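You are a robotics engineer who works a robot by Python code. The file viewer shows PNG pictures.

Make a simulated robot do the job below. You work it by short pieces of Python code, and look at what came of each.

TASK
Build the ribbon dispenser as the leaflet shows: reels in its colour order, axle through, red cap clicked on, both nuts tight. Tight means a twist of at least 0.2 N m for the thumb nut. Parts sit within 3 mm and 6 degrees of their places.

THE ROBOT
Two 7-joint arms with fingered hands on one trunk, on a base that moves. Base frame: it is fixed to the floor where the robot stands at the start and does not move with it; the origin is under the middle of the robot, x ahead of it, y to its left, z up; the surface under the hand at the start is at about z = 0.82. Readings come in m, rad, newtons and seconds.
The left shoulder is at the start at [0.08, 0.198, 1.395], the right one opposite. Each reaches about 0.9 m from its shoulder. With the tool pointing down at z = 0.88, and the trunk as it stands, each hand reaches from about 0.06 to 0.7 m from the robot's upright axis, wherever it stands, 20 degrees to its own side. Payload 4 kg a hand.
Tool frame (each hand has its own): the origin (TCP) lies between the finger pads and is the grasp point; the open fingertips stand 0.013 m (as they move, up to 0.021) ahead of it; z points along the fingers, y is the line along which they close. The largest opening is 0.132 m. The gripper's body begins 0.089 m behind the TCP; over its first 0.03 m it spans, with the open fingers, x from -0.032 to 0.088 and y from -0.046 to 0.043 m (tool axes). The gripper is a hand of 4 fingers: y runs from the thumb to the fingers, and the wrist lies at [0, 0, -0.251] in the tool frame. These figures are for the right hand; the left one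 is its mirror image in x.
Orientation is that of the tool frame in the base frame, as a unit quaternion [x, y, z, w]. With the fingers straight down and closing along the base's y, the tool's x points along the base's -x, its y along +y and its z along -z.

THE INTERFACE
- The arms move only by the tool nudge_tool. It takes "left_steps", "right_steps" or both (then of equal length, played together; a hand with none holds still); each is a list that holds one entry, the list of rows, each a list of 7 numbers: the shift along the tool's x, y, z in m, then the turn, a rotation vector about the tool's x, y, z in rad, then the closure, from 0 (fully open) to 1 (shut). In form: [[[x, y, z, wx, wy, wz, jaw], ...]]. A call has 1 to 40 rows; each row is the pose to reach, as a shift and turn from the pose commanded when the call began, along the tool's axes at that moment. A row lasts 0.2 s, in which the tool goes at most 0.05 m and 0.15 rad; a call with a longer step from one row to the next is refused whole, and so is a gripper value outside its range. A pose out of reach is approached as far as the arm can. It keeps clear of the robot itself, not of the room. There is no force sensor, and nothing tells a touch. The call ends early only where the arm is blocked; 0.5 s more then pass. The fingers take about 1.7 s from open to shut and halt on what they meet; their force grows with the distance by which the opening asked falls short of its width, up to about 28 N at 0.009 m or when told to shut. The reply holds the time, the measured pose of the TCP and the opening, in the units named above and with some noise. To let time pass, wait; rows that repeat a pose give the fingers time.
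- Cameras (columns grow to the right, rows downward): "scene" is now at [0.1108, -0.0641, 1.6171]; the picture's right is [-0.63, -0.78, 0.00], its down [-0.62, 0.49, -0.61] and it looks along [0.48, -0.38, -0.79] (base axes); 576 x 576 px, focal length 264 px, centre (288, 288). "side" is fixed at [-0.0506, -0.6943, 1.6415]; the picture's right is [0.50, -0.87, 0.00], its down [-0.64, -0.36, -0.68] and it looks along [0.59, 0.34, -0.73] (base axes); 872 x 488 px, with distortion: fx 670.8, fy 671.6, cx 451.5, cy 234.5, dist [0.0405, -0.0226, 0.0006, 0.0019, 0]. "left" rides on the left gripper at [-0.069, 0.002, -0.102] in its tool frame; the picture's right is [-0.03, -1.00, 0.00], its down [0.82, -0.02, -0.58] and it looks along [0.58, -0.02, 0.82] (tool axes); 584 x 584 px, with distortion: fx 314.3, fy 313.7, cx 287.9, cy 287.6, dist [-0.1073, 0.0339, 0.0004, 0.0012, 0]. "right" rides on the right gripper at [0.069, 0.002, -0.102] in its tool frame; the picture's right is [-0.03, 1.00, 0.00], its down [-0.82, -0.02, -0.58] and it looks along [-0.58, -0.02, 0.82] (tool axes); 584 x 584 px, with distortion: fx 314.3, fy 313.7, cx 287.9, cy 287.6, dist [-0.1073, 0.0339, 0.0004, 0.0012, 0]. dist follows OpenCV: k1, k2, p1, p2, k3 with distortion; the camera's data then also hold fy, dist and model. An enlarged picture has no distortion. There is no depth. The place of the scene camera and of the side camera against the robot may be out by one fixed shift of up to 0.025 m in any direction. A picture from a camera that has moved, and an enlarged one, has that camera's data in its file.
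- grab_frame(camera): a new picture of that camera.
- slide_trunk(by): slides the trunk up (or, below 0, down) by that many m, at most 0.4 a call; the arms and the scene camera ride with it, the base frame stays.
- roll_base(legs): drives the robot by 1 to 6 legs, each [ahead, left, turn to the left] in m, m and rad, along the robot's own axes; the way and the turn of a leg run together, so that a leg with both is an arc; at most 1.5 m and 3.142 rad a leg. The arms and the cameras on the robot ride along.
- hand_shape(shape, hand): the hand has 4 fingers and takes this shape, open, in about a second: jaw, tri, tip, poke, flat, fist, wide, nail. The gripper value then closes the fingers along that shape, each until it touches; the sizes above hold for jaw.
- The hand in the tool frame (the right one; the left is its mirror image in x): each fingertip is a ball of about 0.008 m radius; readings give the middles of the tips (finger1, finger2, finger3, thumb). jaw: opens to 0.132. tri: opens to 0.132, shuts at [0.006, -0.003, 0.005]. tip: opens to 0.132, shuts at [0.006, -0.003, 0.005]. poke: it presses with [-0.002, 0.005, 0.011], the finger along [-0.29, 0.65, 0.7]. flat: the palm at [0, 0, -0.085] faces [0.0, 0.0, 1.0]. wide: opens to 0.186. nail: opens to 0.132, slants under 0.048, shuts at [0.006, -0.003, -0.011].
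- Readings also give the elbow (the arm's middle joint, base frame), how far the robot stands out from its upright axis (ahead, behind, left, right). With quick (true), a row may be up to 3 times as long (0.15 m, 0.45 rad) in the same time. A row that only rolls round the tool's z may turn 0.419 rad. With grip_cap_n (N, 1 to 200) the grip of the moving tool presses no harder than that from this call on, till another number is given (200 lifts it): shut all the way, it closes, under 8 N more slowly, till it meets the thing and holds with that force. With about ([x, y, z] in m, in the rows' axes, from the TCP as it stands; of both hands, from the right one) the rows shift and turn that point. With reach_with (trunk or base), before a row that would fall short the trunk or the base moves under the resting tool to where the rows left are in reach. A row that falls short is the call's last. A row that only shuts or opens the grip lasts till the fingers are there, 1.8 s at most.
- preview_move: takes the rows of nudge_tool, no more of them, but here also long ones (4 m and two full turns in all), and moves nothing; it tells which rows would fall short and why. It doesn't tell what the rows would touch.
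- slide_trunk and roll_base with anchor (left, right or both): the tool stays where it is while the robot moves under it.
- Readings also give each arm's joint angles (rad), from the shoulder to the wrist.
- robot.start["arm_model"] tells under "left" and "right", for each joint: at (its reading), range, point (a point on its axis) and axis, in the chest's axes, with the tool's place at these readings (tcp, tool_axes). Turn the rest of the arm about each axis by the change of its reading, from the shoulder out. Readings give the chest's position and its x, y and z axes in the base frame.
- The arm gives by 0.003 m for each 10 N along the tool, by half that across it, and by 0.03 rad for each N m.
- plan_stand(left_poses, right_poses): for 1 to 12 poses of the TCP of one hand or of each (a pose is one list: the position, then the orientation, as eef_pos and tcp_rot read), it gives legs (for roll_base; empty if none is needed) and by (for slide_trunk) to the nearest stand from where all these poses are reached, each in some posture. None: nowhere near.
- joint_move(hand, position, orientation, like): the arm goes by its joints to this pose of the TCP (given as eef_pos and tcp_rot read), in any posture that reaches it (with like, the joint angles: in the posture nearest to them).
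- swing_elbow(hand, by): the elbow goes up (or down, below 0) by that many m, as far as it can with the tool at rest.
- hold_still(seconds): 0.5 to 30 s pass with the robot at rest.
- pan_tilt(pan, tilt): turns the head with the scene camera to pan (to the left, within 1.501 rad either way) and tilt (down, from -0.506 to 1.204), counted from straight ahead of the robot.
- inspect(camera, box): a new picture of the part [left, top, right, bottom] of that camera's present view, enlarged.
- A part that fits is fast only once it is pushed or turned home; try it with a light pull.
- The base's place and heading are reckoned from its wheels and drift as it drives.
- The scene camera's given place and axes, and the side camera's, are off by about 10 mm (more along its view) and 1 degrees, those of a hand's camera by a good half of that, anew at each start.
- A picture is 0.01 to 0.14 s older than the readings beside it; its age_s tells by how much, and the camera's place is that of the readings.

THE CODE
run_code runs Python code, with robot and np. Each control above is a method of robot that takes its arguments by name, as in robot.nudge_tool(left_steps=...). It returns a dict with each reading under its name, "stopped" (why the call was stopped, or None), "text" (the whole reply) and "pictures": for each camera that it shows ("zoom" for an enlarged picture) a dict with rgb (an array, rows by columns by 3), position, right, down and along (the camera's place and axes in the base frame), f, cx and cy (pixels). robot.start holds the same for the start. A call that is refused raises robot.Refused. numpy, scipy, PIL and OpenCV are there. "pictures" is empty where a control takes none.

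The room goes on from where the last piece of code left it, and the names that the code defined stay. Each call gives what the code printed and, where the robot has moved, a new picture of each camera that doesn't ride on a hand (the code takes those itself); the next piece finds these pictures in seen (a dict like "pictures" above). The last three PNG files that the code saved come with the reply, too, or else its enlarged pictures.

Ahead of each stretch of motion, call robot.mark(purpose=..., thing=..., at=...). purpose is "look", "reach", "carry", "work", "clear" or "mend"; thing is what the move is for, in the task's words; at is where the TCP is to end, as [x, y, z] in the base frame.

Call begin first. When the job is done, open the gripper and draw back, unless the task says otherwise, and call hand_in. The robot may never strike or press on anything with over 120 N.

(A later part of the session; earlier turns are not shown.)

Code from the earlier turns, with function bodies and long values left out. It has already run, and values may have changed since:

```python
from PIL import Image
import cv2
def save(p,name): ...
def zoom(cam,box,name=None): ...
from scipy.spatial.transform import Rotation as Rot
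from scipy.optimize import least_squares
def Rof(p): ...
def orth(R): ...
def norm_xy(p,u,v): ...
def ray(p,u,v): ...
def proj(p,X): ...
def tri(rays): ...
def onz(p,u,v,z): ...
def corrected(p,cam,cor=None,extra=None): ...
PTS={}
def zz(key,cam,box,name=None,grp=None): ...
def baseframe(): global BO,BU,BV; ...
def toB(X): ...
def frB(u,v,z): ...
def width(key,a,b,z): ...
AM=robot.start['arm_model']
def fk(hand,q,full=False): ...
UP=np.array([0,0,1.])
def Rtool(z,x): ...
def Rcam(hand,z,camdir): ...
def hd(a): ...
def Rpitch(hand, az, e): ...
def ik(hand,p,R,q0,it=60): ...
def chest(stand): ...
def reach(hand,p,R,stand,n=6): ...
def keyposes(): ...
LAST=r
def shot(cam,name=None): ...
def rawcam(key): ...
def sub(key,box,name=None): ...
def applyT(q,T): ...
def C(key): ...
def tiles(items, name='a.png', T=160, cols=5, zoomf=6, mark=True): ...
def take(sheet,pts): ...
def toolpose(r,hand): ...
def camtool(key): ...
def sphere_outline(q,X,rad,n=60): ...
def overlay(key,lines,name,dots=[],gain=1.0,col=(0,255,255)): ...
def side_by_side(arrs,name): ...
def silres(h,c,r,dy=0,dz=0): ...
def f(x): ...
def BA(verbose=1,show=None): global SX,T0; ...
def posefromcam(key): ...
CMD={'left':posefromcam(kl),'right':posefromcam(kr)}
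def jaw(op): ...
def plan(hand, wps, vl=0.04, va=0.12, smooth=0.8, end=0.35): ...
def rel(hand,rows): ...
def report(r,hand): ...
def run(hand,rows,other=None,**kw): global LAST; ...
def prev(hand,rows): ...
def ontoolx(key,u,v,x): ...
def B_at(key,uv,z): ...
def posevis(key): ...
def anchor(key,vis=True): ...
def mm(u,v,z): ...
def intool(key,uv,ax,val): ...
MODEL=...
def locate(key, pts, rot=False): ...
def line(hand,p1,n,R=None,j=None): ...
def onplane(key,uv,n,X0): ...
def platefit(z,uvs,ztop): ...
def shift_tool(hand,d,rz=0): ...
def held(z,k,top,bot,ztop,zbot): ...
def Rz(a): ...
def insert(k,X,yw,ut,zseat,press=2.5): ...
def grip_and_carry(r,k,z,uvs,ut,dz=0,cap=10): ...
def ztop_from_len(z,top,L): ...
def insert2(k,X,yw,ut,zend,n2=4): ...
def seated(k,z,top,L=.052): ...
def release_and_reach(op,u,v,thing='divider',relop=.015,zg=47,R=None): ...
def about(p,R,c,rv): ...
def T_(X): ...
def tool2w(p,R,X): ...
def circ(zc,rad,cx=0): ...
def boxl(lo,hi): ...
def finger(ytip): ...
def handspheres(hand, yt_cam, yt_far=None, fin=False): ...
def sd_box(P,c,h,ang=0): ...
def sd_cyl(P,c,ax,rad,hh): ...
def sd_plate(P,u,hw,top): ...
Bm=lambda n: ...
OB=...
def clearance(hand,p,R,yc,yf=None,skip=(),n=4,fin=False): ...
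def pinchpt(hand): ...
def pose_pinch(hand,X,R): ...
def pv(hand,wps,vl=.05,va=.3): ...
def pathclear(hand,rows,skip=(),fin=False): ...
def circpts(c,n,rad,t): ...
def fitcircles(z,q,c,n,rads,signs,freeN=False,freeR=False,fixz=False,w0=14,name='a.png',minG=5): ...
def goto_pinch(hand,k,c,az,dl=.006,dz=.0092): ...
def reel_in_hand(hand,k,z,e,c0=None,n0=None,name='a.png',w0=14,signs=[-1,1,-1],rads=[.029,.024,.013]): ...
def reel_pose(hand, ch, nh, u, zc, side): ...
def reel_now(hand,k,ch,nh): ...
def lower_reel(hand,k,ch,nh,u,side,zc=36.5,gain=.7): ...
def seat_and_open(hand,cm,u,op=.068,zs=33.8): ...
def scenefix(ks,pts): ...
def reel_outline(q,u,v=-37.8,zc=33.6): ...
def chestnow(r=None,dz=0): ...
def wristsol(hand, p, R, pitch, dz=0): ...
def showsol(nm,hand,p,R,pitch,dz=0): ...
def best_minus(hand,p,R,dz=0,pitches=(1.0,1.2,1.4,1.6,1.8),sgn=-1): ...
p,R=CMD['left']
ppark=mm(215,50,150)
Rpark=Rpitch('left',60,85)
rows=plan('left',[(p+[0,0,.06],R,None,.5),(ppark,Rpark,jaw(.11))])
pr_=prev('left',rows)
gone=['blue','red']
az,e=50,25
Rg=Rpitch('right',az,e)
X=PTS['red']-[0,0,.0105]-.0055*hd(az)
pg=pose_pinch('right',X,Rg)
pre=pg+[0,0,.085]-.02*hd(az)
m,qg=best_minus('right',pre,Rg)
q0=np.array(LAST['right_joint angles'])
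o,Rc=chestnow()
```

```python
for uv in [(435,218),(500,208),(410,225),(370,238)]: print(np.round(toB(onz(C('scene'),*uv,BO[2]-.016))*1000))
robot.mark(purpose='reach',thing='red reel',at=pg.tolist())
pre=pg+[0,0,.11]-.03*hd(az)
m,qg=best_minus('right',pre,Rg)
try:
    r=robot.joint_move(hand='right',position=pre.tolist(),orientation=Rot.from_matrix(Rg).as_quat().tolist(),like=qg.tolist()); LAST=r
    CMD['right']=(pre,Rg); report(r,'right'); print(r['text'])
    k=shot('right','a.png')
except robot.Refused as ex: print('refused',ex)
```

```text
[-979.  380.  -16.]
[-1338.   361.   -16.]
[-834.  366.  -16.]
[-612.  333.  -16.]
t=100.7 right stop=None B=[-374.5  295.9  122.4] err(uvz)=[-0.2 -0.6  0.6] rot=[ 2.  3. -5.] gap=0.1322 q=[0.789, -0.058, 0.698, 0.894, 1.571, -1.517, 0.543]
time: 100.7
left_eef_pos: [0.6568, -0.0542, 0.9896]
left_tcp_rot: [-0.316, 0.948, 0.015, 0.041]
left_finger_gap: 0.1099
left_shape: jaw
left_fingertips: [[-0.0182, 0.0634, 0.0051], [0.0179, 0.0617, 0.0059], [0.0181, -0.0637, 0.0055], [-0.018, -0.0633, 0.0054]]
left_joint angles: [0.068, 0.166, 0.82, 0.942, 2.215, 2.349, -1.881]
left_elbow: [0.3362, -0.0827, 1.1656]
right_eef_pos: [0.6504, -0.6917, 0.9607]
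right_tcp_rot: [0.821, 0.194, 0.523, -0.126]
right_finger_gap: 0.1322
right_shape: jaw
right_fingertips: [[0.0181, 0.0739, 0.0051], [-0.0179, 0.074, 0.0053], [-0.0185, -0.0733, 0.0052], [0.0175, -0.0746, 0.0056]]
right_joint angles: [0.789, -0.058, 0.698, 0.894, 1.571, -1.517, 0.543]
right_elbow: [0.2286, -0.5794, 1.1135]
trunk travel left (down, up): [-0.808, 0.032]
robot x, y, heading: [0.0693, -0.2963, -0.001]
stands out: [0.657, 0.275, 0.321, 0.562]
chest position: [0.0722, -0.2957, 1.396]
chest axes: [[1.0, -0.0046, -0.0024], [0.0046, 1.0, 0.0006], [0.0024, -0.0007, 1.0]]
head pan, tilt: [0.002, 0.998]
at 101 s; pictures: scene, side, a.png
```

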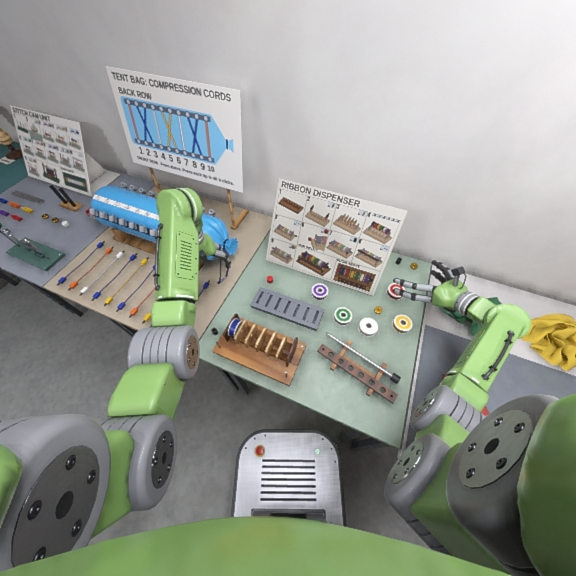

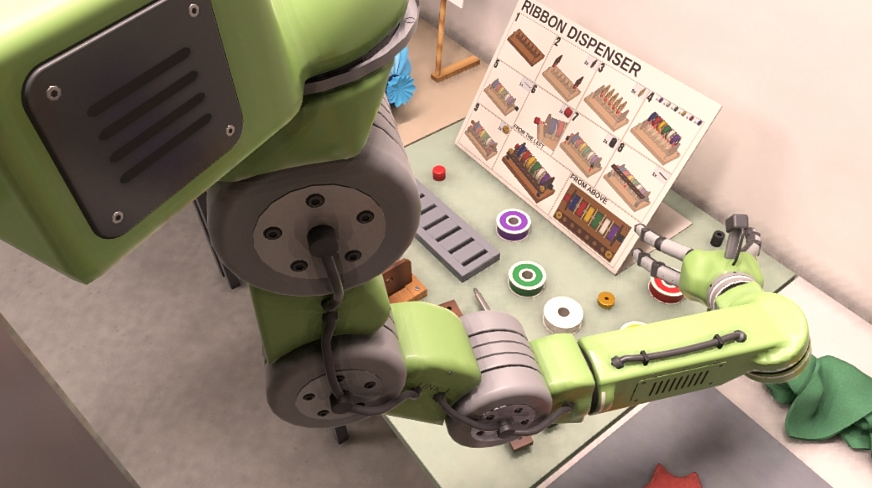

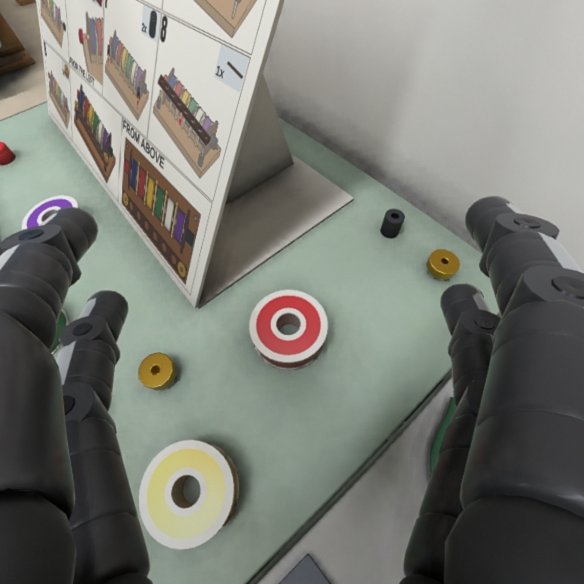

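```python
s1=tiles([(k,n) for n in ['red','yellow','nut1','nut2','sp2']],'a.png',zoomf=3,T=180)
```

```text
at 101 s; pictures: a.png
```

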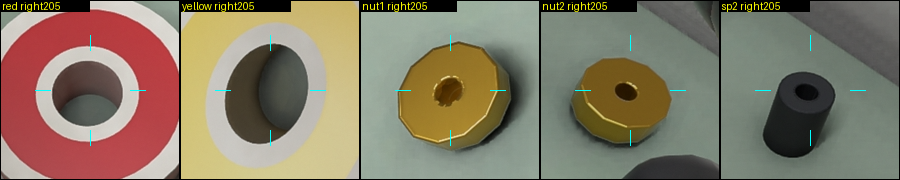

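```python
take(s1,[(87.5,93.5),(266,93.5),(449,91),(626,91.5),(806.5,92)])
BA(1,show=['red','yellow','nut1','nut2','sp2'])
def grasp_pose(hand,c,az,e,dl=.0055):
    R=Rpitch(hand,az,e); return pose_pinch(hand,PTS[c]-[0,0,.0103]-dl*hd(az),R),R
def look_reel(hand,c,az,signs=[-1,1,-1],rads=[.029,.024,.013]):
    k=shot(hand); z=sub(k,[185,215,385,415])
    c3,_=fitcircles(z,C(z),PTS[c],UP,rads,signs,name='a.png'); pk,Rk=posevis(k); d=pk+Rk@pinchpt(hand)-c3
    d=np.array([d@hd(az),d@hd(az+90),d[2]]); print('pinch - top centre (along,side,z)',np.round(d*1000,1)); return k,z,d
pg,Rg=grasp_pose('right','red',az,e)
rows=plan('right',[(pg+[0,0,.045],Rg,jaw(.078)),(pg+[0,0,.007],Rg,jaw(.074),.45)])
print(pathclear('right',rows,skip=['blue'],fin=True)); pr_=prev('right',rows); assert 'every row' in pr_['text']
r=run('right',rows)
k,z,d=look_reel('right','red',az)
```

```text
rms 0.6675682482112205 T0 [-0.0022 -0.0001  0.0014] SX [ 8.1125 -0.1159 -0.1783]
  big p7tn D4 side0 [ 2.3367 -3.7969]
  big p5tf D4 side0 [-4.1965  1.149 ]
  big rackBR D4 side0 [ 0.8532 -2.8205]
left [ 1.1  1.8 -0.2  1.1  2.9 -8.9] sd [0.4 0.6 0.9 1.5 1.2 1.4]
right [ 3.1  2.6 11.   2.9 -3.9 -0.8] sd [0.4 0.6 1.  1.4 1.4 1.5]
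BO [ 0.5243 -0.2313  0.8383] 66.9838682419881
nut1 [ 0.6069 -0.6028  0.8333] [-309.6  221.4   -5. ] [0.6 0.5 0.9]
red [ 0.6793 -0.6768  0.8421] [-349.4  316.9    3.9] [0.7 0.6 0.9]
nut2 [ 0.7929 -0.7713  0.8333] [-391.9  458.4   -5. ] [1.  0.7 0.9]
sp2 [ 0.8156 -0.7174  0.8425] [-333.5  458.2    4.2] [1.  0.7 0.9]
yellow [ 0.5546 -0.6699  0.8421] [-391.8  199.4    3.9] [0.6 0.5 0.9]
[(7.0, 6, 'red', 'fingerFar'), (7.7, 5, 'red', 'fingerFar')]
7 rows: every row is in reach
right fingertips at the last pose, as now bent (base frame): [[0.722, -0.738, 0.872], [0.708, -0.745, 0.839], [0.641, -0.613, 0.839], [0.654, -0.606, 0.872]]
t=102.6 right stop=None B=[-352.1  315.    18.7] err(uvz)=[-0.8 -0.4 -0.3] rot=[ 0. -1.  0.] gap=0.071 q=[0.723, 0.25, 0.335, 0.6, 1.621, -1.279, 0.126]
pts 360 med res 0.035 rads [29. 24. 13.]
pinch - top centre (along,side,z) [-5.4 -0.  -3.3]
at 103 s; pictures: scene, side, a.png
```

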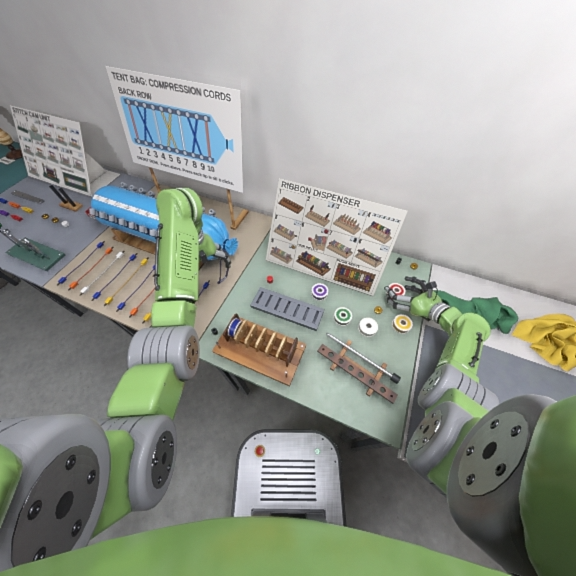

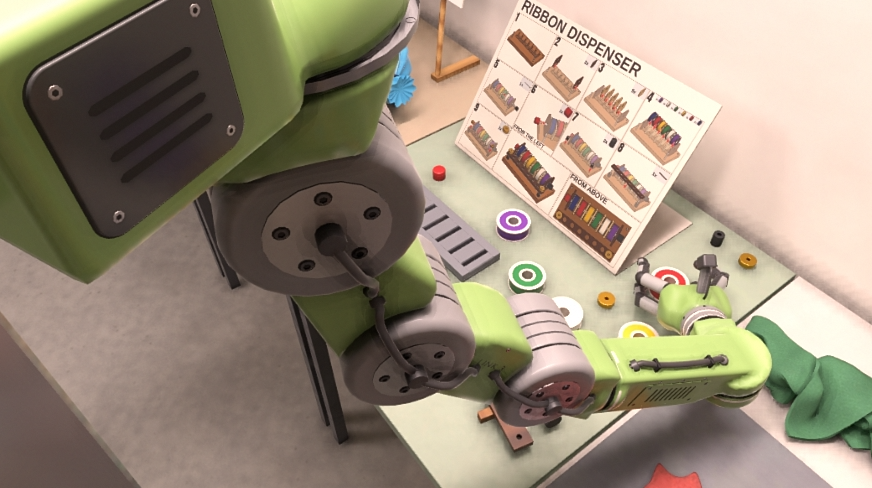

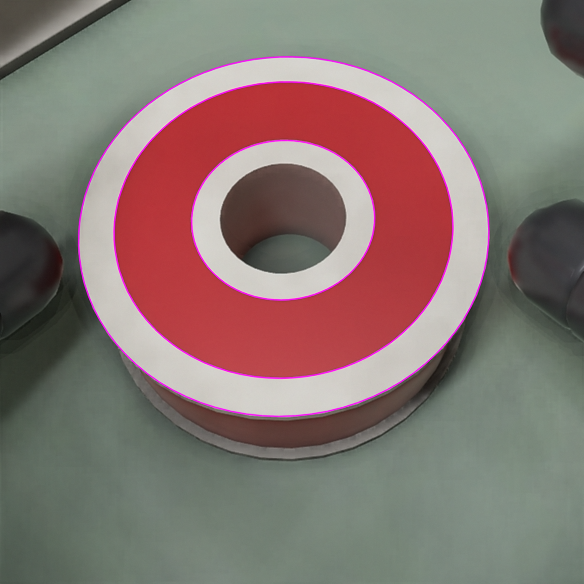

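```python
def qfor(hand,p,R,like):
    o,Rc=chestnow(); q,e=ik(hand,Rc.T@(p-o),Rc.T@R,like,it=200); assert e<1e-3,e; return q
def jointvia(hand,pa,Ra,qa,pb,Rb,qb,n=5,blend=.5,zmin=None):
    qa=qfor(hand,pa,Ra,qa); qb=qfor(hand,pb,Rb,qb); o,Rc=chestnow(); W=[]
    for t in np.linspace(0,1,n+1)[1:-1]:
        tp,T=fk(hand,qa+(qb-qa)*t); pl=pa+(pb-pa)*t; pj=o+Rc@tp; p=pl+(pj-pl)*blend; p[2]=max(pl[2],p[2])
        W.append((p,Rc@T,None))
    return W
def nominal_reel(hand,e):
    s=1 if hand=='right' else -1; er=np.radians(e); n=np.array([s*np.cos(er),0,-np.sin(er)]); fw=np.array([s*np.sin(er),0,np.cos(er)])
    return pinchpt(hand)+.011*n+.006*fw,n
QPL=[-0.55,-0.3,0.74,1.25,0.72,-1.65,-1.7]
def carry_wps(hand,pg,Rg,e,u,qpick):
    ch,nh=nominal_reel(hand,e); pq,Rq=reel_pose(hand,ch,nh,u,96,-1)
    pa=pg+[0,0,.09]; pb=pq+[0,0,.02]
    return [(pg+[0,0,.02],Rg,None,.3),(pa,Rg,None)]+jointvia(hand,pa,Rg,qpick,pb,Rq,QPL)+[(pb,Rq,None),(pq,Rq,None,.5)]
def pinch_down(hand,d,az,op=.052,dl=.0055):
    p,R=CMD[hand]; p=p+(-dl-d[0])*hd(az)-d[1]*hd(az+90)+np.array([0,0,-.0103-d[2]])
    rows=line(hand,p,2,j=jaw(.068))+[(p,R,jaw(.060)),(p,R,jaw(op))]
    return run(hand,rows)
wps=carry_wps('right',pg,Rg,e-3,51,LAST['right_joint angles'])
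for w in wps: print(np.round(toB(w[0])*1000))
rows=plan('right',wps,va=.13); print(pathclear('right',rows,skip=gone)); pr_=prev('right',rows)
```

```text
[-351.  315.   32.]
[-351.  315.  102.]
[-247.  257.  106.]
[-158.  187.  109.]
[-83. 112. 113.]
[-20.  36. 116.]
[ 33. -38. 120.]
[ 33. -38. 100.]
[(12.9, 7, 'leaflet', 'fingerFar'), (15.2, 0, 'table', 'fingerFar')]
34 rows: right hand would fall short: row 29, 30, 31, 32, 33, 34 (row 29: joint 7 at its end (1 is at the shoulder); short by 0.006 m and 2.426 rad; another posture of the arm reaches the last pose; with reach_with the robot looks for a place from which the rows are in reach)
right fingertips at the last pose, as now bent (base frame): [[0.46, -0.184, 0.927], [0.473, -0.153, 0.94], [0.547, -0.184, 0.939], [0.538, -0.217, 0.926]]
at 103 s; pictures: scene, side
```

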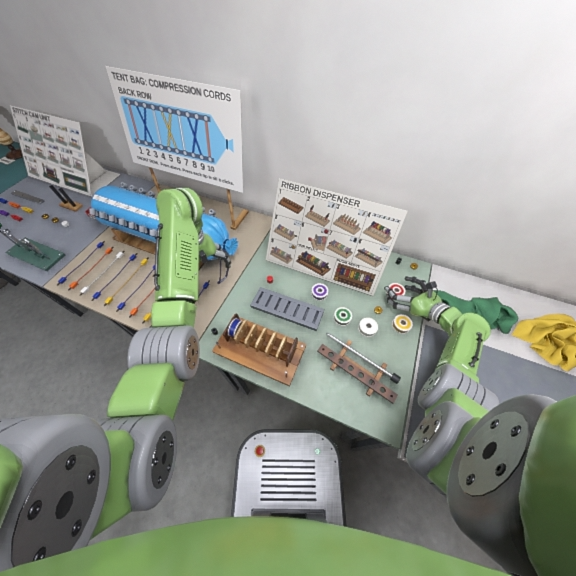

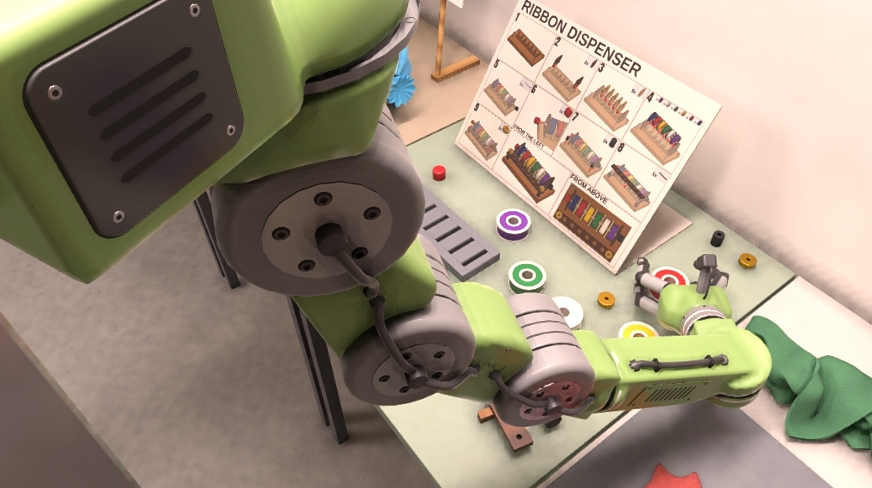

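```python
def rel(hand,rows):
    p0,R0=CMD[hand]; out=[]; last=np.zeros(3)
    for p,R,j in rows:
        rv=Rot.from_matrix(R0.T@R).as_rotvec(); a=np.linalg.norm(rv)
        if a>1e-6:
            alt=rv*(1-2*np.pi/a)
            if np.linalg.norm(alt-last)<np.linalg.norm(rv-last): rv=alt
        last=rv; out.append([*map(float,R0.T@(p-p0)),*map(float,rv),float(j)])
    return out
def loadclear(hand,rows,ctool,rad,skip=()):
    w=[]
    for i,(p,R,j) in enumerate(rows):
        P=toB(p+R@ctool)[None]*1000
        w+=[(round(float(f(P)[0]-rad),1),i,nm) for nm,f in OB.items() if nm not in skip and nm!='table']
    return sorted(w)[:3]
def carry_wps(hand,pg,Rg,e,u,qpick,pa=None):
    ch,nh=nominal_reel(hand,e); pq,Rq=reel_pose(hand,ch,nh,u,96,-1)
    pa=pg+[0,0,.09] if pa is None else pa; pb=pq+[0,0,.02]
    return [(pg+[0,0,.02],Rg,None,.3),(pa,Rg,None)]+jointvia(hand,pa,Rg,qpick,pb,Rq,QPL,blend=0)+[(pb,Rq,None),(pq,Rq,None,.5)]
wps=carry_wps('right',pg,Rg,e-3,51,LAST['right_joint angles'],pa=mm(-360,245,100))
rows=plan('right',wps,va=.135); print(pathclear('right',rows[4:],skip=gone),loadclear('right',rows[4:],nominal_reel('right',e)[0],33,gone)); pr_=prev('right',rows)
```

```text
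[(37.8, 29, 'plate3', 'fingerCam'), (44.7, 28, 'plate3', 'fingerCam')] [(15.4, 29, 'plate3'), (21.3, 29, 'plate2'), (23.1, 28, 'plate3')]
34 rows: every row is in reach
right fingertips at the last pose, as now bent (base frame): [[0.46, -0.184, 0.927], [0.473, -0.153, 0.94], [0.547, -0.184, 0.939], [0.538, -0.217, 0.926]]
at 103 s; pictures: scene, side
```

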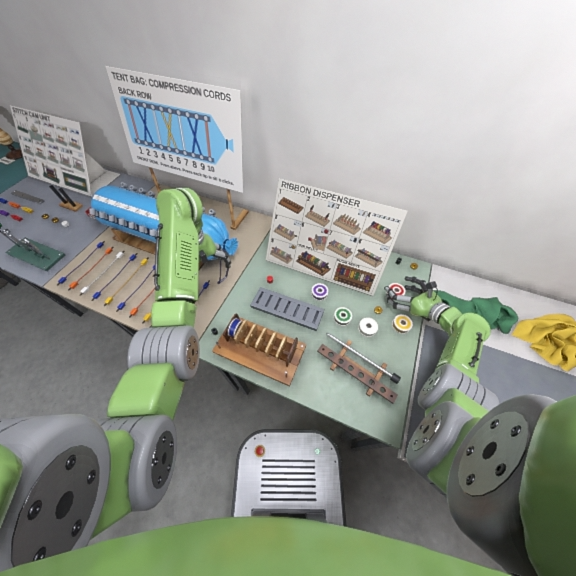

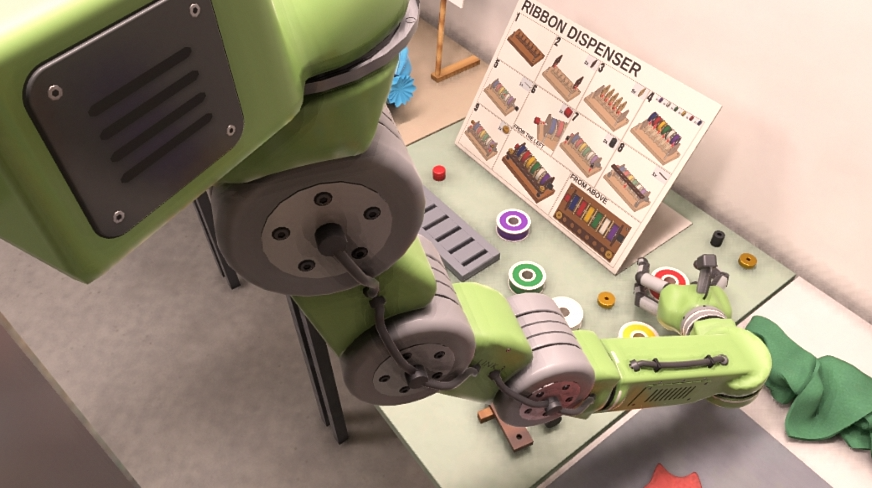

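```python
r=pinch_down('right',d,az,op=.051); print(r['right_fingertips'])
k=shot('right'); z=sub(k,[185,215,385,415])
ch,nh=reel_in_hand('right',k,z,e,name='b.png')
assert abs(ch[1])<.003
pg,Rg=CMD['right']
robot.mark(purpose='carry',thing='red reel',at=mm(33,-38,38).tolist())
wps=carry_wps('right',pg,Rg,e-3,51,LAST['right_joint angles'],pa=mm(-360,245,100))
rows=plan('right',wps,va=.135)
r=run('right',rows)
k=shot('right','c.png'); z=sub(k,[185,215,385,415])
ch,nh=reel_in_hand('right',k,z,e,ch,nh,w0=22)
```

```text
t=105.0 right stop=None B=[-351.8  315.6   12.7] err(uvz)=[-0.5  0.3  0.7] rot=[-0. -3. -1.] gap=0.0509 q=[0.723, 0.274, 0.305, 0.579, 1.63, -1.269, 0.096]
[[0.0179, 0.0336, 0.0045], [-0.0182, 0.0346, 0.0057], [-0.0181, -0.0352, 0.0063], [0.0179, -0.033, 0.0057]]
pts 347 med res 0.035 rads [29. 24. 13.]
top centre (tool) [-6.2218  0.0066  6.8096] normal [ 0.9069  0.0043 -0.4214] e 24.921475459789136 roll 0.2462050432329994
t=113.0 right stop=None B=[ 31.6 -38.1 100.6] err(uvz)=[-1.3 -0.3  0.7] rot=[ 4. -3. -1.] gap=0.0502 q=[-0.613, -0.147, 0.621, 1.461, 0.845, -1.963, -1.447]
pts 300 med res 0.034 rads [29. 24. 13.]
top centre (tool) [-6.3429 -0.5214  7.9724] normal [ 0.9279  0.0048 -0.3727] e 21.88447131842719 roll 0.27220433668578775
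at 113 s; pictures: scene, side, b.png, c.png, a.png
```

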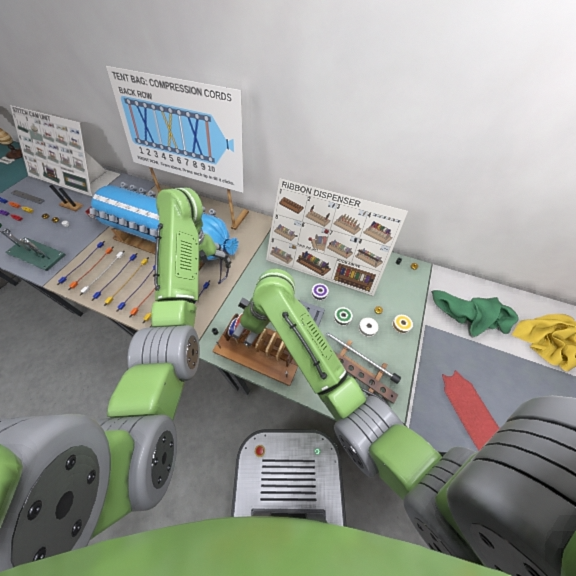

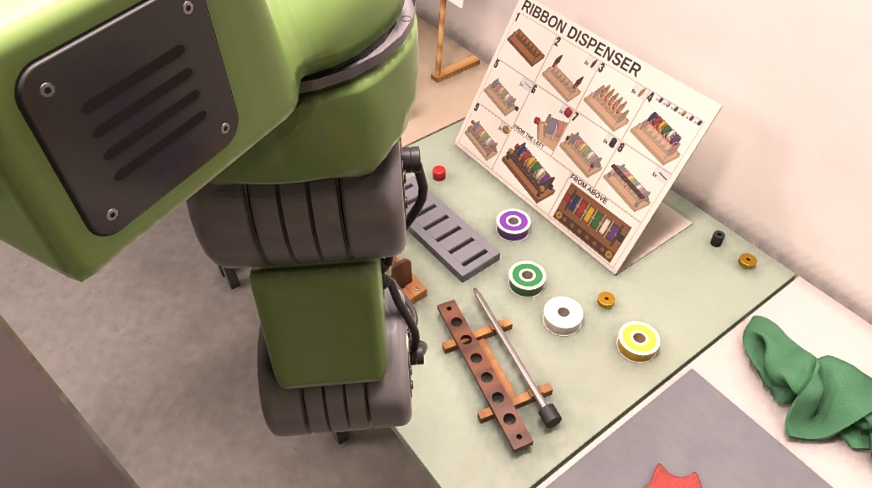

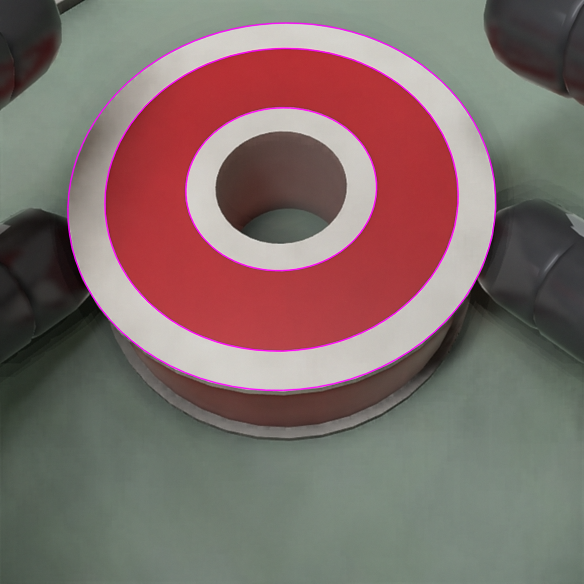

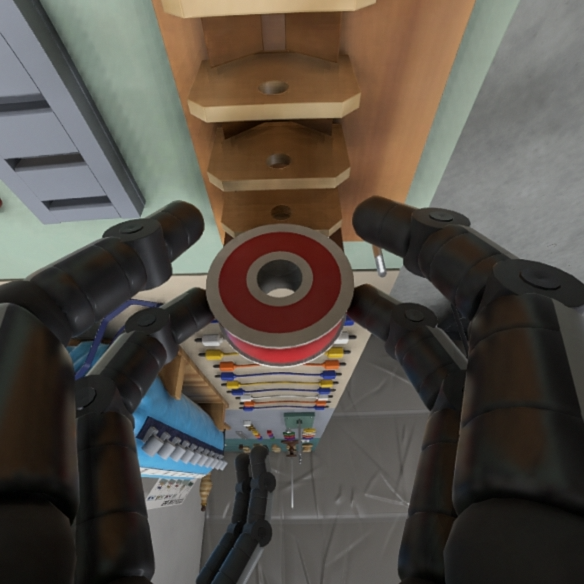

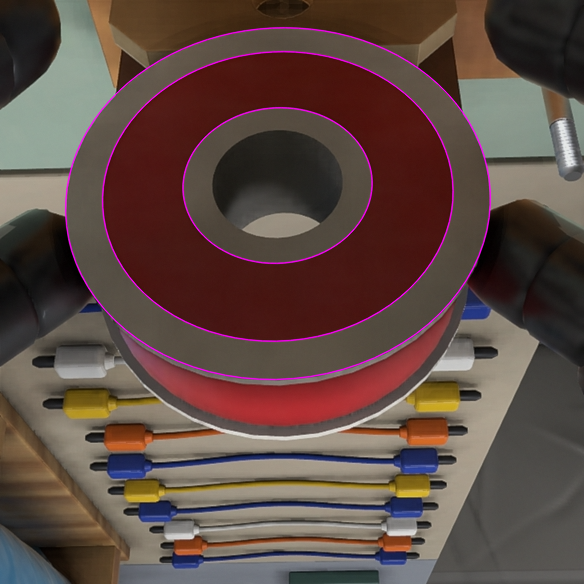

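```python
for i in range(1,8):
    u=102-34*(i-1); hw,top=(40,56.6) if i in(1,7) else (34,48)
    for s,du in[('R',-3),('L',3)]:
        MODEL[f'd{i}h{s}']=(u+du,-37.8,33.6)
        for nf,sv in[('n',-1),('f',1)]:
            MODEL[f'd{i}t{nf}{s}']=(u+du,-37.8+sv*(hw-8),top); MODEL[f'd{i}s{nf}{s}']=(u+du,-37.8+sv*hw,top-8); MODEL[f'd{i}b{nf}{s}']=(u+du,-37.8+sv*hw,0)
def markpts(z,names,name='a.png'):
    a=overlay(z,[],None,gain=1.5)
    for n in names:
        u,v=proj(C(z),mm(*MODEL[n]) if n in MODEL else PTS[n]); print(n,round(u,1),round(v,1),end='; ')
        if abs(u)<2000 and abs(v)<2000: cv2.circle(a,(int(u*16),int(v*16)),7*16,(0,255,255),1,cv2.LINE_AA,4)
    print(); Image.fromarray(a).save(name)
z2=sub(k,[170,40,400,280])
markpts(z2,['d4hR','d5hR','d3hR','d4tnR','d4tfR','d5tnR','d5tfR','d5snR','d5sfR','studL'])
```

```text
d4hR 265.9 131.4; d5hR 248.0 -162.3; d3hR 276.8 311.4; d4tnR 430.9 169.7; d4tfR 99.3 180.8; d5tnR 468.7 -140.3; d5tfR 22.4 -122.3; d5snR 525.4 -160.6; d5sfR -28.9 -138.0; studL 517.0 577.3;
at 113 s; pictures: a.png
```

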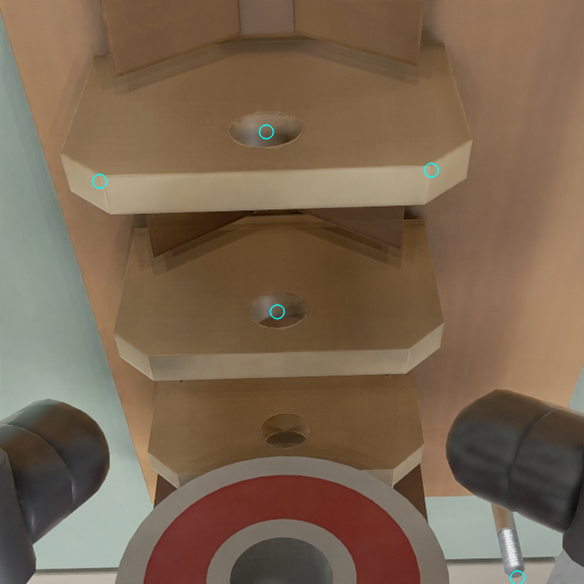

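```python
locate(k,[(z2,'d4hR',265.5,130),(z2,'d3hR',278,310),(z2,'d4tfR',102,176),(z2,'d4tnR',431,166),(z,'studL',571,175)])
cm,n=reel_now('right',k,ch,nh)
pq,Rq=reel_pose('right',ch,nh,51,34,-1); print(clearance('right',pq,Rq,33.3,35))
r=lower_reel('right',k,ch,nh,51,-1,zc=36.5,gain=.6)
k=shot('right','b.png'); z=sub(k,[185,215,385,415],'c.png')
z2=sub(k,[130,0,440,310])
markpts(z2,['d4hR','d5hR','d3hR','d4tnR','d4tfR','d3tnR','d3tfR'])
```

```text
res [ 1.  -1.1 -0.9 -2.1 -0.4  1.5 -1.   0.8  1.6  0.8] extra [-0.1  1.2 -1.1 -0.1  1.  -0.3] TCP [ 32.  -38.9 100.6]
reel middle [ 51.3 -38.3  95.6] axis (v,z) deg [-0.2  0. ]
[(1.8, 'plate4', 'fingerCam'), (3.2, 'wedge31', 'fingerCam'), (3.6, 'wedge3-1', 'fingerCam'), (4.2, 'plate3', 'fingerFar')]
6 rows: every row is in reach
right fingertips at the last pose, as now bent (base frame): [[0.466, -0.188, 0.868], [0.479, -0.157, 0.881], [0.541, -0.183, 0.882], [0.528, -0.213, 0.867]]
t=114.7 right stop=None B=[ 32.7 -37.2  40.1] err(uvz)=[ 1.   1.1 -1.4] rot=[-3. -1. -7.] gap=0.0507 q=[-0.613, -0.119, 0.496, 1.398, 0.733, -1.737, -1.59]
d4hR 271.7 355.7; d5hR 249.5 94.4; d3hR 283.0 488.3; d4tnR 447.8 415.4; d4tfR 93.7 424.0; d3tnR 413.2 542.5; d3tfR 152.5 547.5;
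at 115 s; pictures: scene, side, b.png, c.png, a.png
```

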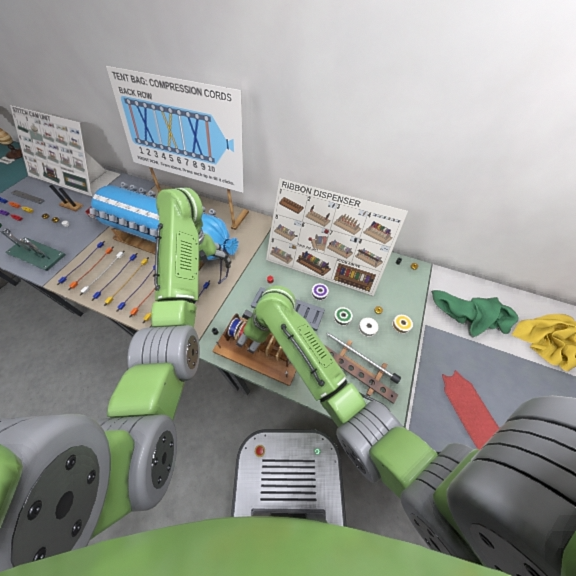

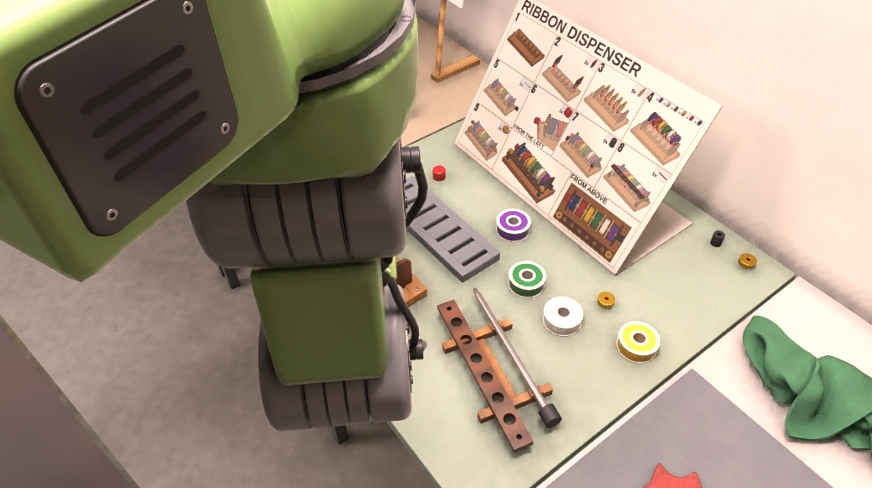

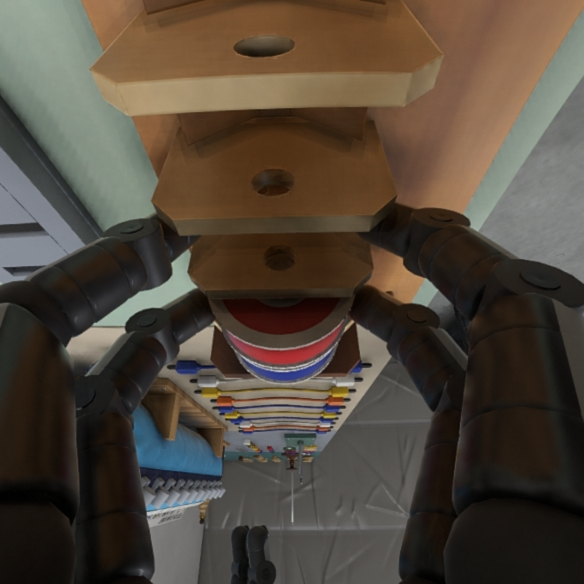

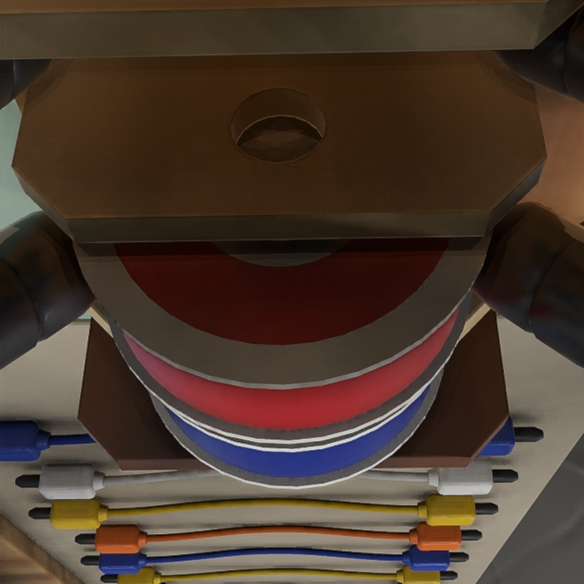

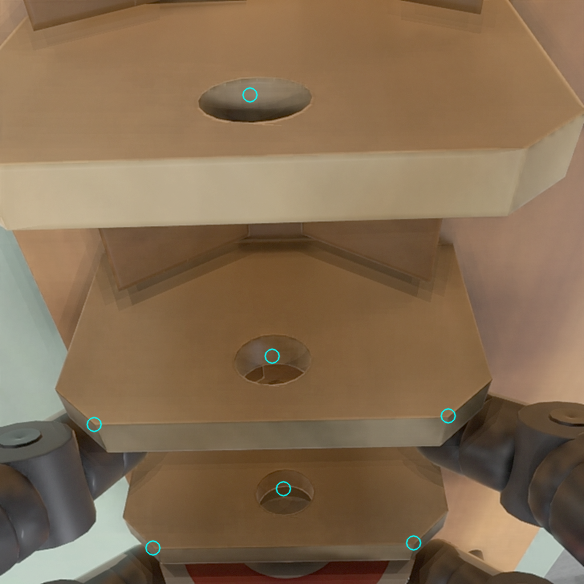

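```python
locate(k,[(z2,'d4hR',273,360),(z2,'d5hR',255.5,100),(z2,'d3hR',285,492),(z2,'d4tfR',97,423),(z2,'d4tnR',447,416),(z2,'d3tfR',155,548),(z2,'d3tnR',413,543)])
cm,n=reel_now('right',k,ch,nh)
kL=shot('left'); zL=sub(kL,[200,320,350,470],'b.png')
```

```text
res [ 0.9 -2.3 -2.1  0.5 -0.7 -2.9  0.6  2.3  1.5  1.2 -0.3 -0.2  0.7  0.1] extra [-0.3  0.  -0.7  1.   0.8 -1. ] TCP [ 31.4 -37.9  41.8]
reel middle [ 50.8 -37.3  36.7] axis (v,z) deg [-0.3 -0.1]
at 115 s; pictures: b.png
```

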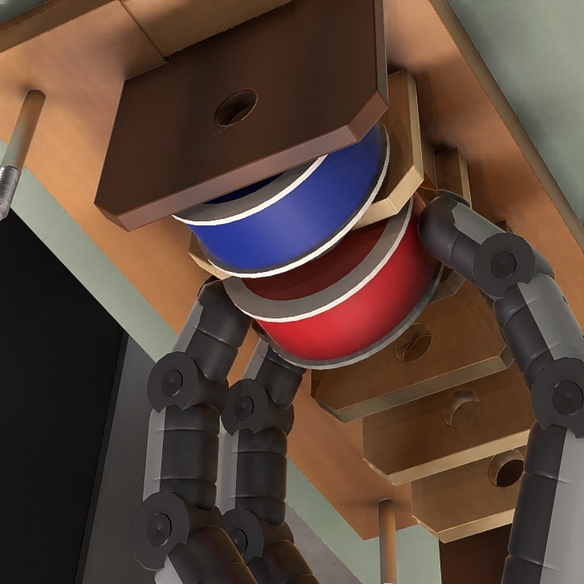

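```python
def fetch_rows(c,az,e,qlike,up=.085):
    p,R=CMD['right']; pg,Rg=grasp_pose('right',c,az,e); pa=p+[0,0,.065]; pb=pg+[0,0,up]
    wps=[(p+[0,0,.03],R,None,.4),(pa,R,None)]+jointvia('right',pa,R,LAST['right_joint angles'],pb,Rg,qlike,blend=0)+[(pb,Rg,jaw(.078)),(pg+[0,0,.04],Rg,None),(pg+[0,0,.007],Rg,jaw(.074),.45)]
    rows=plan('right',wps,va=.135); print(pathclear('right',rows[2:],skip=gone,fin=True)); pr_=prev('right',rows); assert 'every row' in pr_['text']
    return rows,pg
r=seat_and_open('right',cm,51,zs=34.2)
OB['reel1']=lambda P:sd_cyl(P,np.array([85,-37.8,33.6]),(1,0,0),29,10.5)
OB['reel2']=lambda P:sd_cyl(P,np.array([51,-37.8,33.6]),(1,0,0),29,10.5)
az,e=25,25
rows,pg=fetch_rows('yellow',az,e,[0.75,-0.4,0.36,1.4,1.25,-0.9,0.5])
robot.mark(purpose='reach',thing='yellow reel',at=pg.tolist())
r=run('right',rows)
k,z,d=look_reel('right','yellow',az)
ks=shot('scene'); zs=sub(ks,[215,305,310,385],'c.png')
```

```text
shift [ 0.2 -0.5 -2.5]
t=115.3 right stop=None B=[ 32.2 -38.6  39.2] err(uvz)=[0.3 0.2 0.3] rot=[-3. -1. -7.] gap=0.0501 q=[-0.614, -0.115, 0.492, 1.393, 0.73, -1.73, -1.592]
t=116.4 right stop=None B=[ 31.9 -38.4  38.9] err(uvz)=[ 0.1  0.4 -0. ] rot=[-4.  4. -4.] gap=0.0667 q=[-0.613, -0.117, 0.49, 1.395, 0.73, -1.728, -1.595]
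[(7.2, 34, 'yellow', 'fingerFar'), (8.1, 33, 'yellow', 'fingerFar')]
37 rows: every row is in reach
right fingertips at the last pose, as now bent (base frame): [[0.566, -0.711, 0.871], [0.551, -0.71, 0.838], [0.548, -0.63, 0.839], [0.564, -0.627, 0.871]]
t=124.1 right stop=None B=[-392.6  197.3   19.8] err(uvz)=[0.2 0.1 0.8] rot=[-3.  5.  1.] gap=0.0745 q=[0.815, -0.485, 0.569, 1.204, 1.492, -0.948, 0.267]
pts 360 med res 0.035 rads [29. 24. 13.]
pinch - top centre (along,side,z) [-5.6  0.5 -2.8]
at 124 s; pictures: scene, side, a.png, c.png
```

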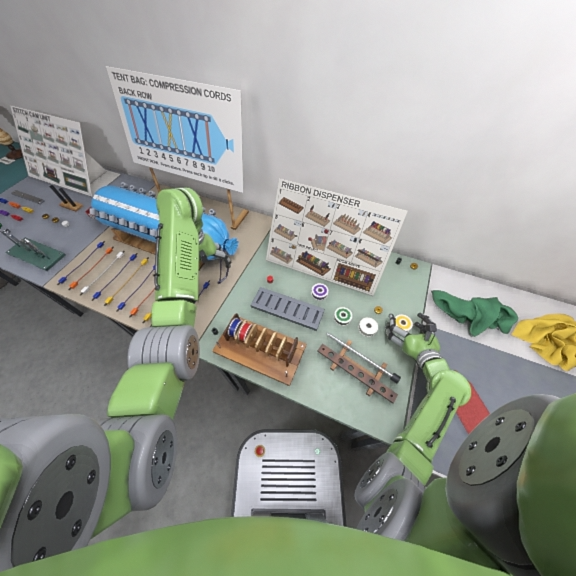

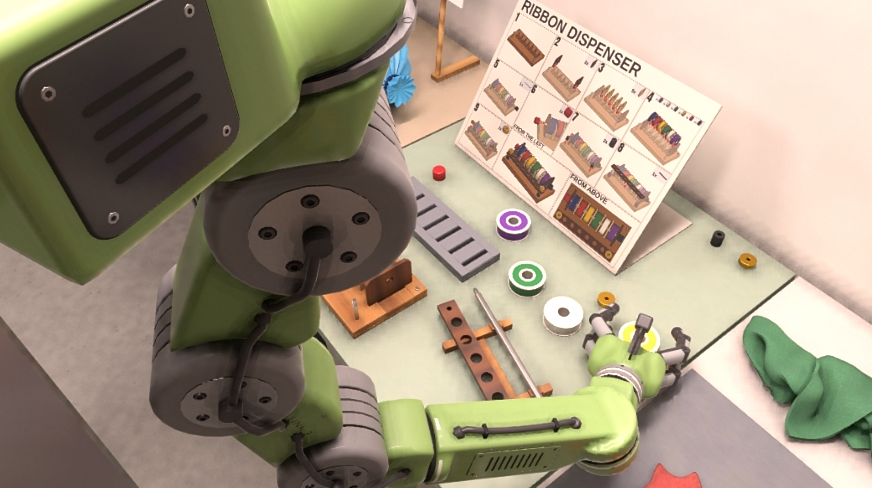

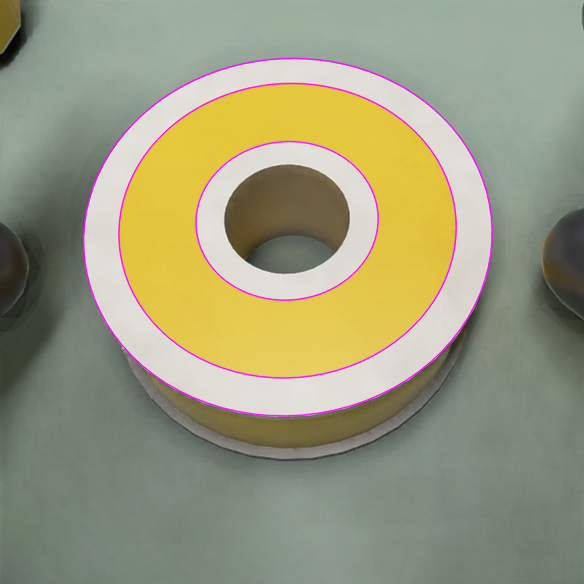

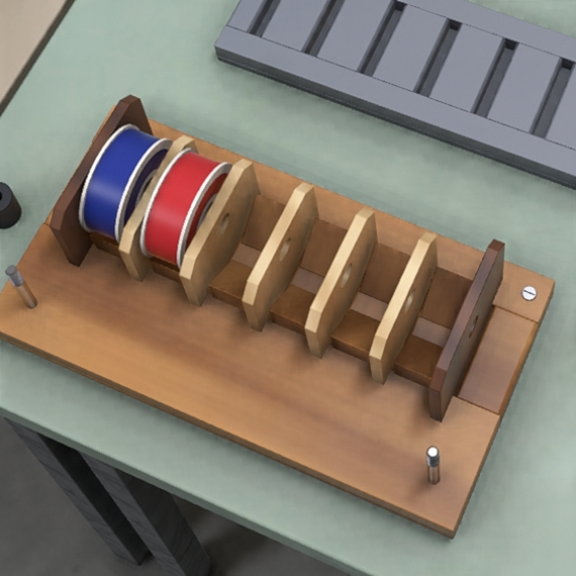

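```python
scenefix(ks,[(zs,PTS['studL'],12,270),(zs,PTS['studR'],433,451),(zs,PTS['screwR'],529,293.5),(zs,PTS['cBR'],554,281)])
overlay(zs,reel_outline(C(zs),85)+reel_outline(C(zs),51),'c.png',col=(255,0,255))
def grip_carry(c,u,az,e,d,op=.051,pa=None,signs=[-1,1,-1],rads=[.029,.024,.013]):
    gone.append(c)
    r=pinch_down('right',d,az,op=op); print(r['right_fingertips'])
    k=shot('right'); z=sub(k,[185,215,385,415])
    ch,nh=reel_in_hand('right',k,z,e,name=None,signs=signs,rads=rads)
    assert abs(ch[1])<.003
    pg,Rg=CMD['right']
    wps=carry_wps('right',pg,Rg,e-3,u,LAST['right_joint angles'],pa=pa)
    rows=plan('right',wps,va=.135); print(pathclear('right',rows[4:],skip=gone),loadclear('right',rows[4:],ch,33,gone)); pr_=prev('right',rows); assert 'every row' in pr_['text']
    robot.mark(purpose='carry',thing=c+' reel',at=mm(u-19,-38,39).tolist())
    r=run('right',rows)
    k=shot('right'); z=sub(k,[185,215,385,415])
    ch,nh=reel_in_hand('right',k,z,e,ch,nh,w0=18,name='b.png',signs=signs,rads=rads)
    return k,z,ch,nh
k,z,ch,nh=grip_carry('yellow',17,az,e,d)
z2=sub(k,[170,40,400,280])
markpts(z2,['d5hR','d4hR','d5tnR','d5tfR','d4tnR','d4tfR','studL'])
```

```text
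res [-0.6 -0.1  0.1  0.6 -0.2 -0.3  0.6 -0.4]
t=126.9 right stop=None B=[-393.9  197.4   10.9] err(uvz)=[-0.6 -0.1 -0.6] rot=[-3.  3. -0.] gap=0.0522 q=[0.813, -0.468, 0.548, 1.187, 1.506, -0.935, 0.237]
[[0.0175, 0.0333, 0.0052], [-0.0184, 0.035, 0.0049], [-0.0183, -0.0349, 0.0056], [0.0181, -0.0329, 0.0048]]
pts 352 med res 0.036 rads [29. 24. 13.]
top centre (tool) [-5.8542  0.1866  6.5283] normal [ 0.9087 -0.     -0.4174] e 24.669137566229626 roll -0.0026287300191546047
[(34.4, 31, 'plate4', 'fingerCam'), (36.3, 24, 'plate7', 'fingerCam')] [(14.5, 31, 'reel2'), (14.9, 31, 'plate4'), (20.3, 30, 'reel2')]
36 rows: every row is in reach
right fingertips at the last pose, as now bent (base frame): [[0.454, -0.218, 0.926], [0.465, -0.186, 0.94], [0.529, -0.214, 0.94], [0.514, -0.244, 0.926]]
t=134.5 right stop=None B=[  1.7 -37.3  99.1] err(uvz)=[ 2.7  0.5 -0.8] rot=[-2. -3. -7.] gap=0.0512 q=[-0.569, -0.253, 0.677, 1.517, 0.86, -1.977, -1.477]
pts 293 med res 0.035 rads [29. 24. 13.]
top centre (tool) [-5.9672 -0.1516  7.7193] normal [ 0.9251  0.0007 -0.3798] e 22.318590144644713 roll 0.04152530903170343
d5hR 277.0 104.3; d4hR 286.4 294.0; d5tnR 447.8 141.8; d5tfR 105.6 153.5; d4tnR 421.9 335.2; d4tfR 151.3 342.9; studL 503.6 630.4;
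at 135 s; pictures: scene, side, c.png, b.png, a.png
```

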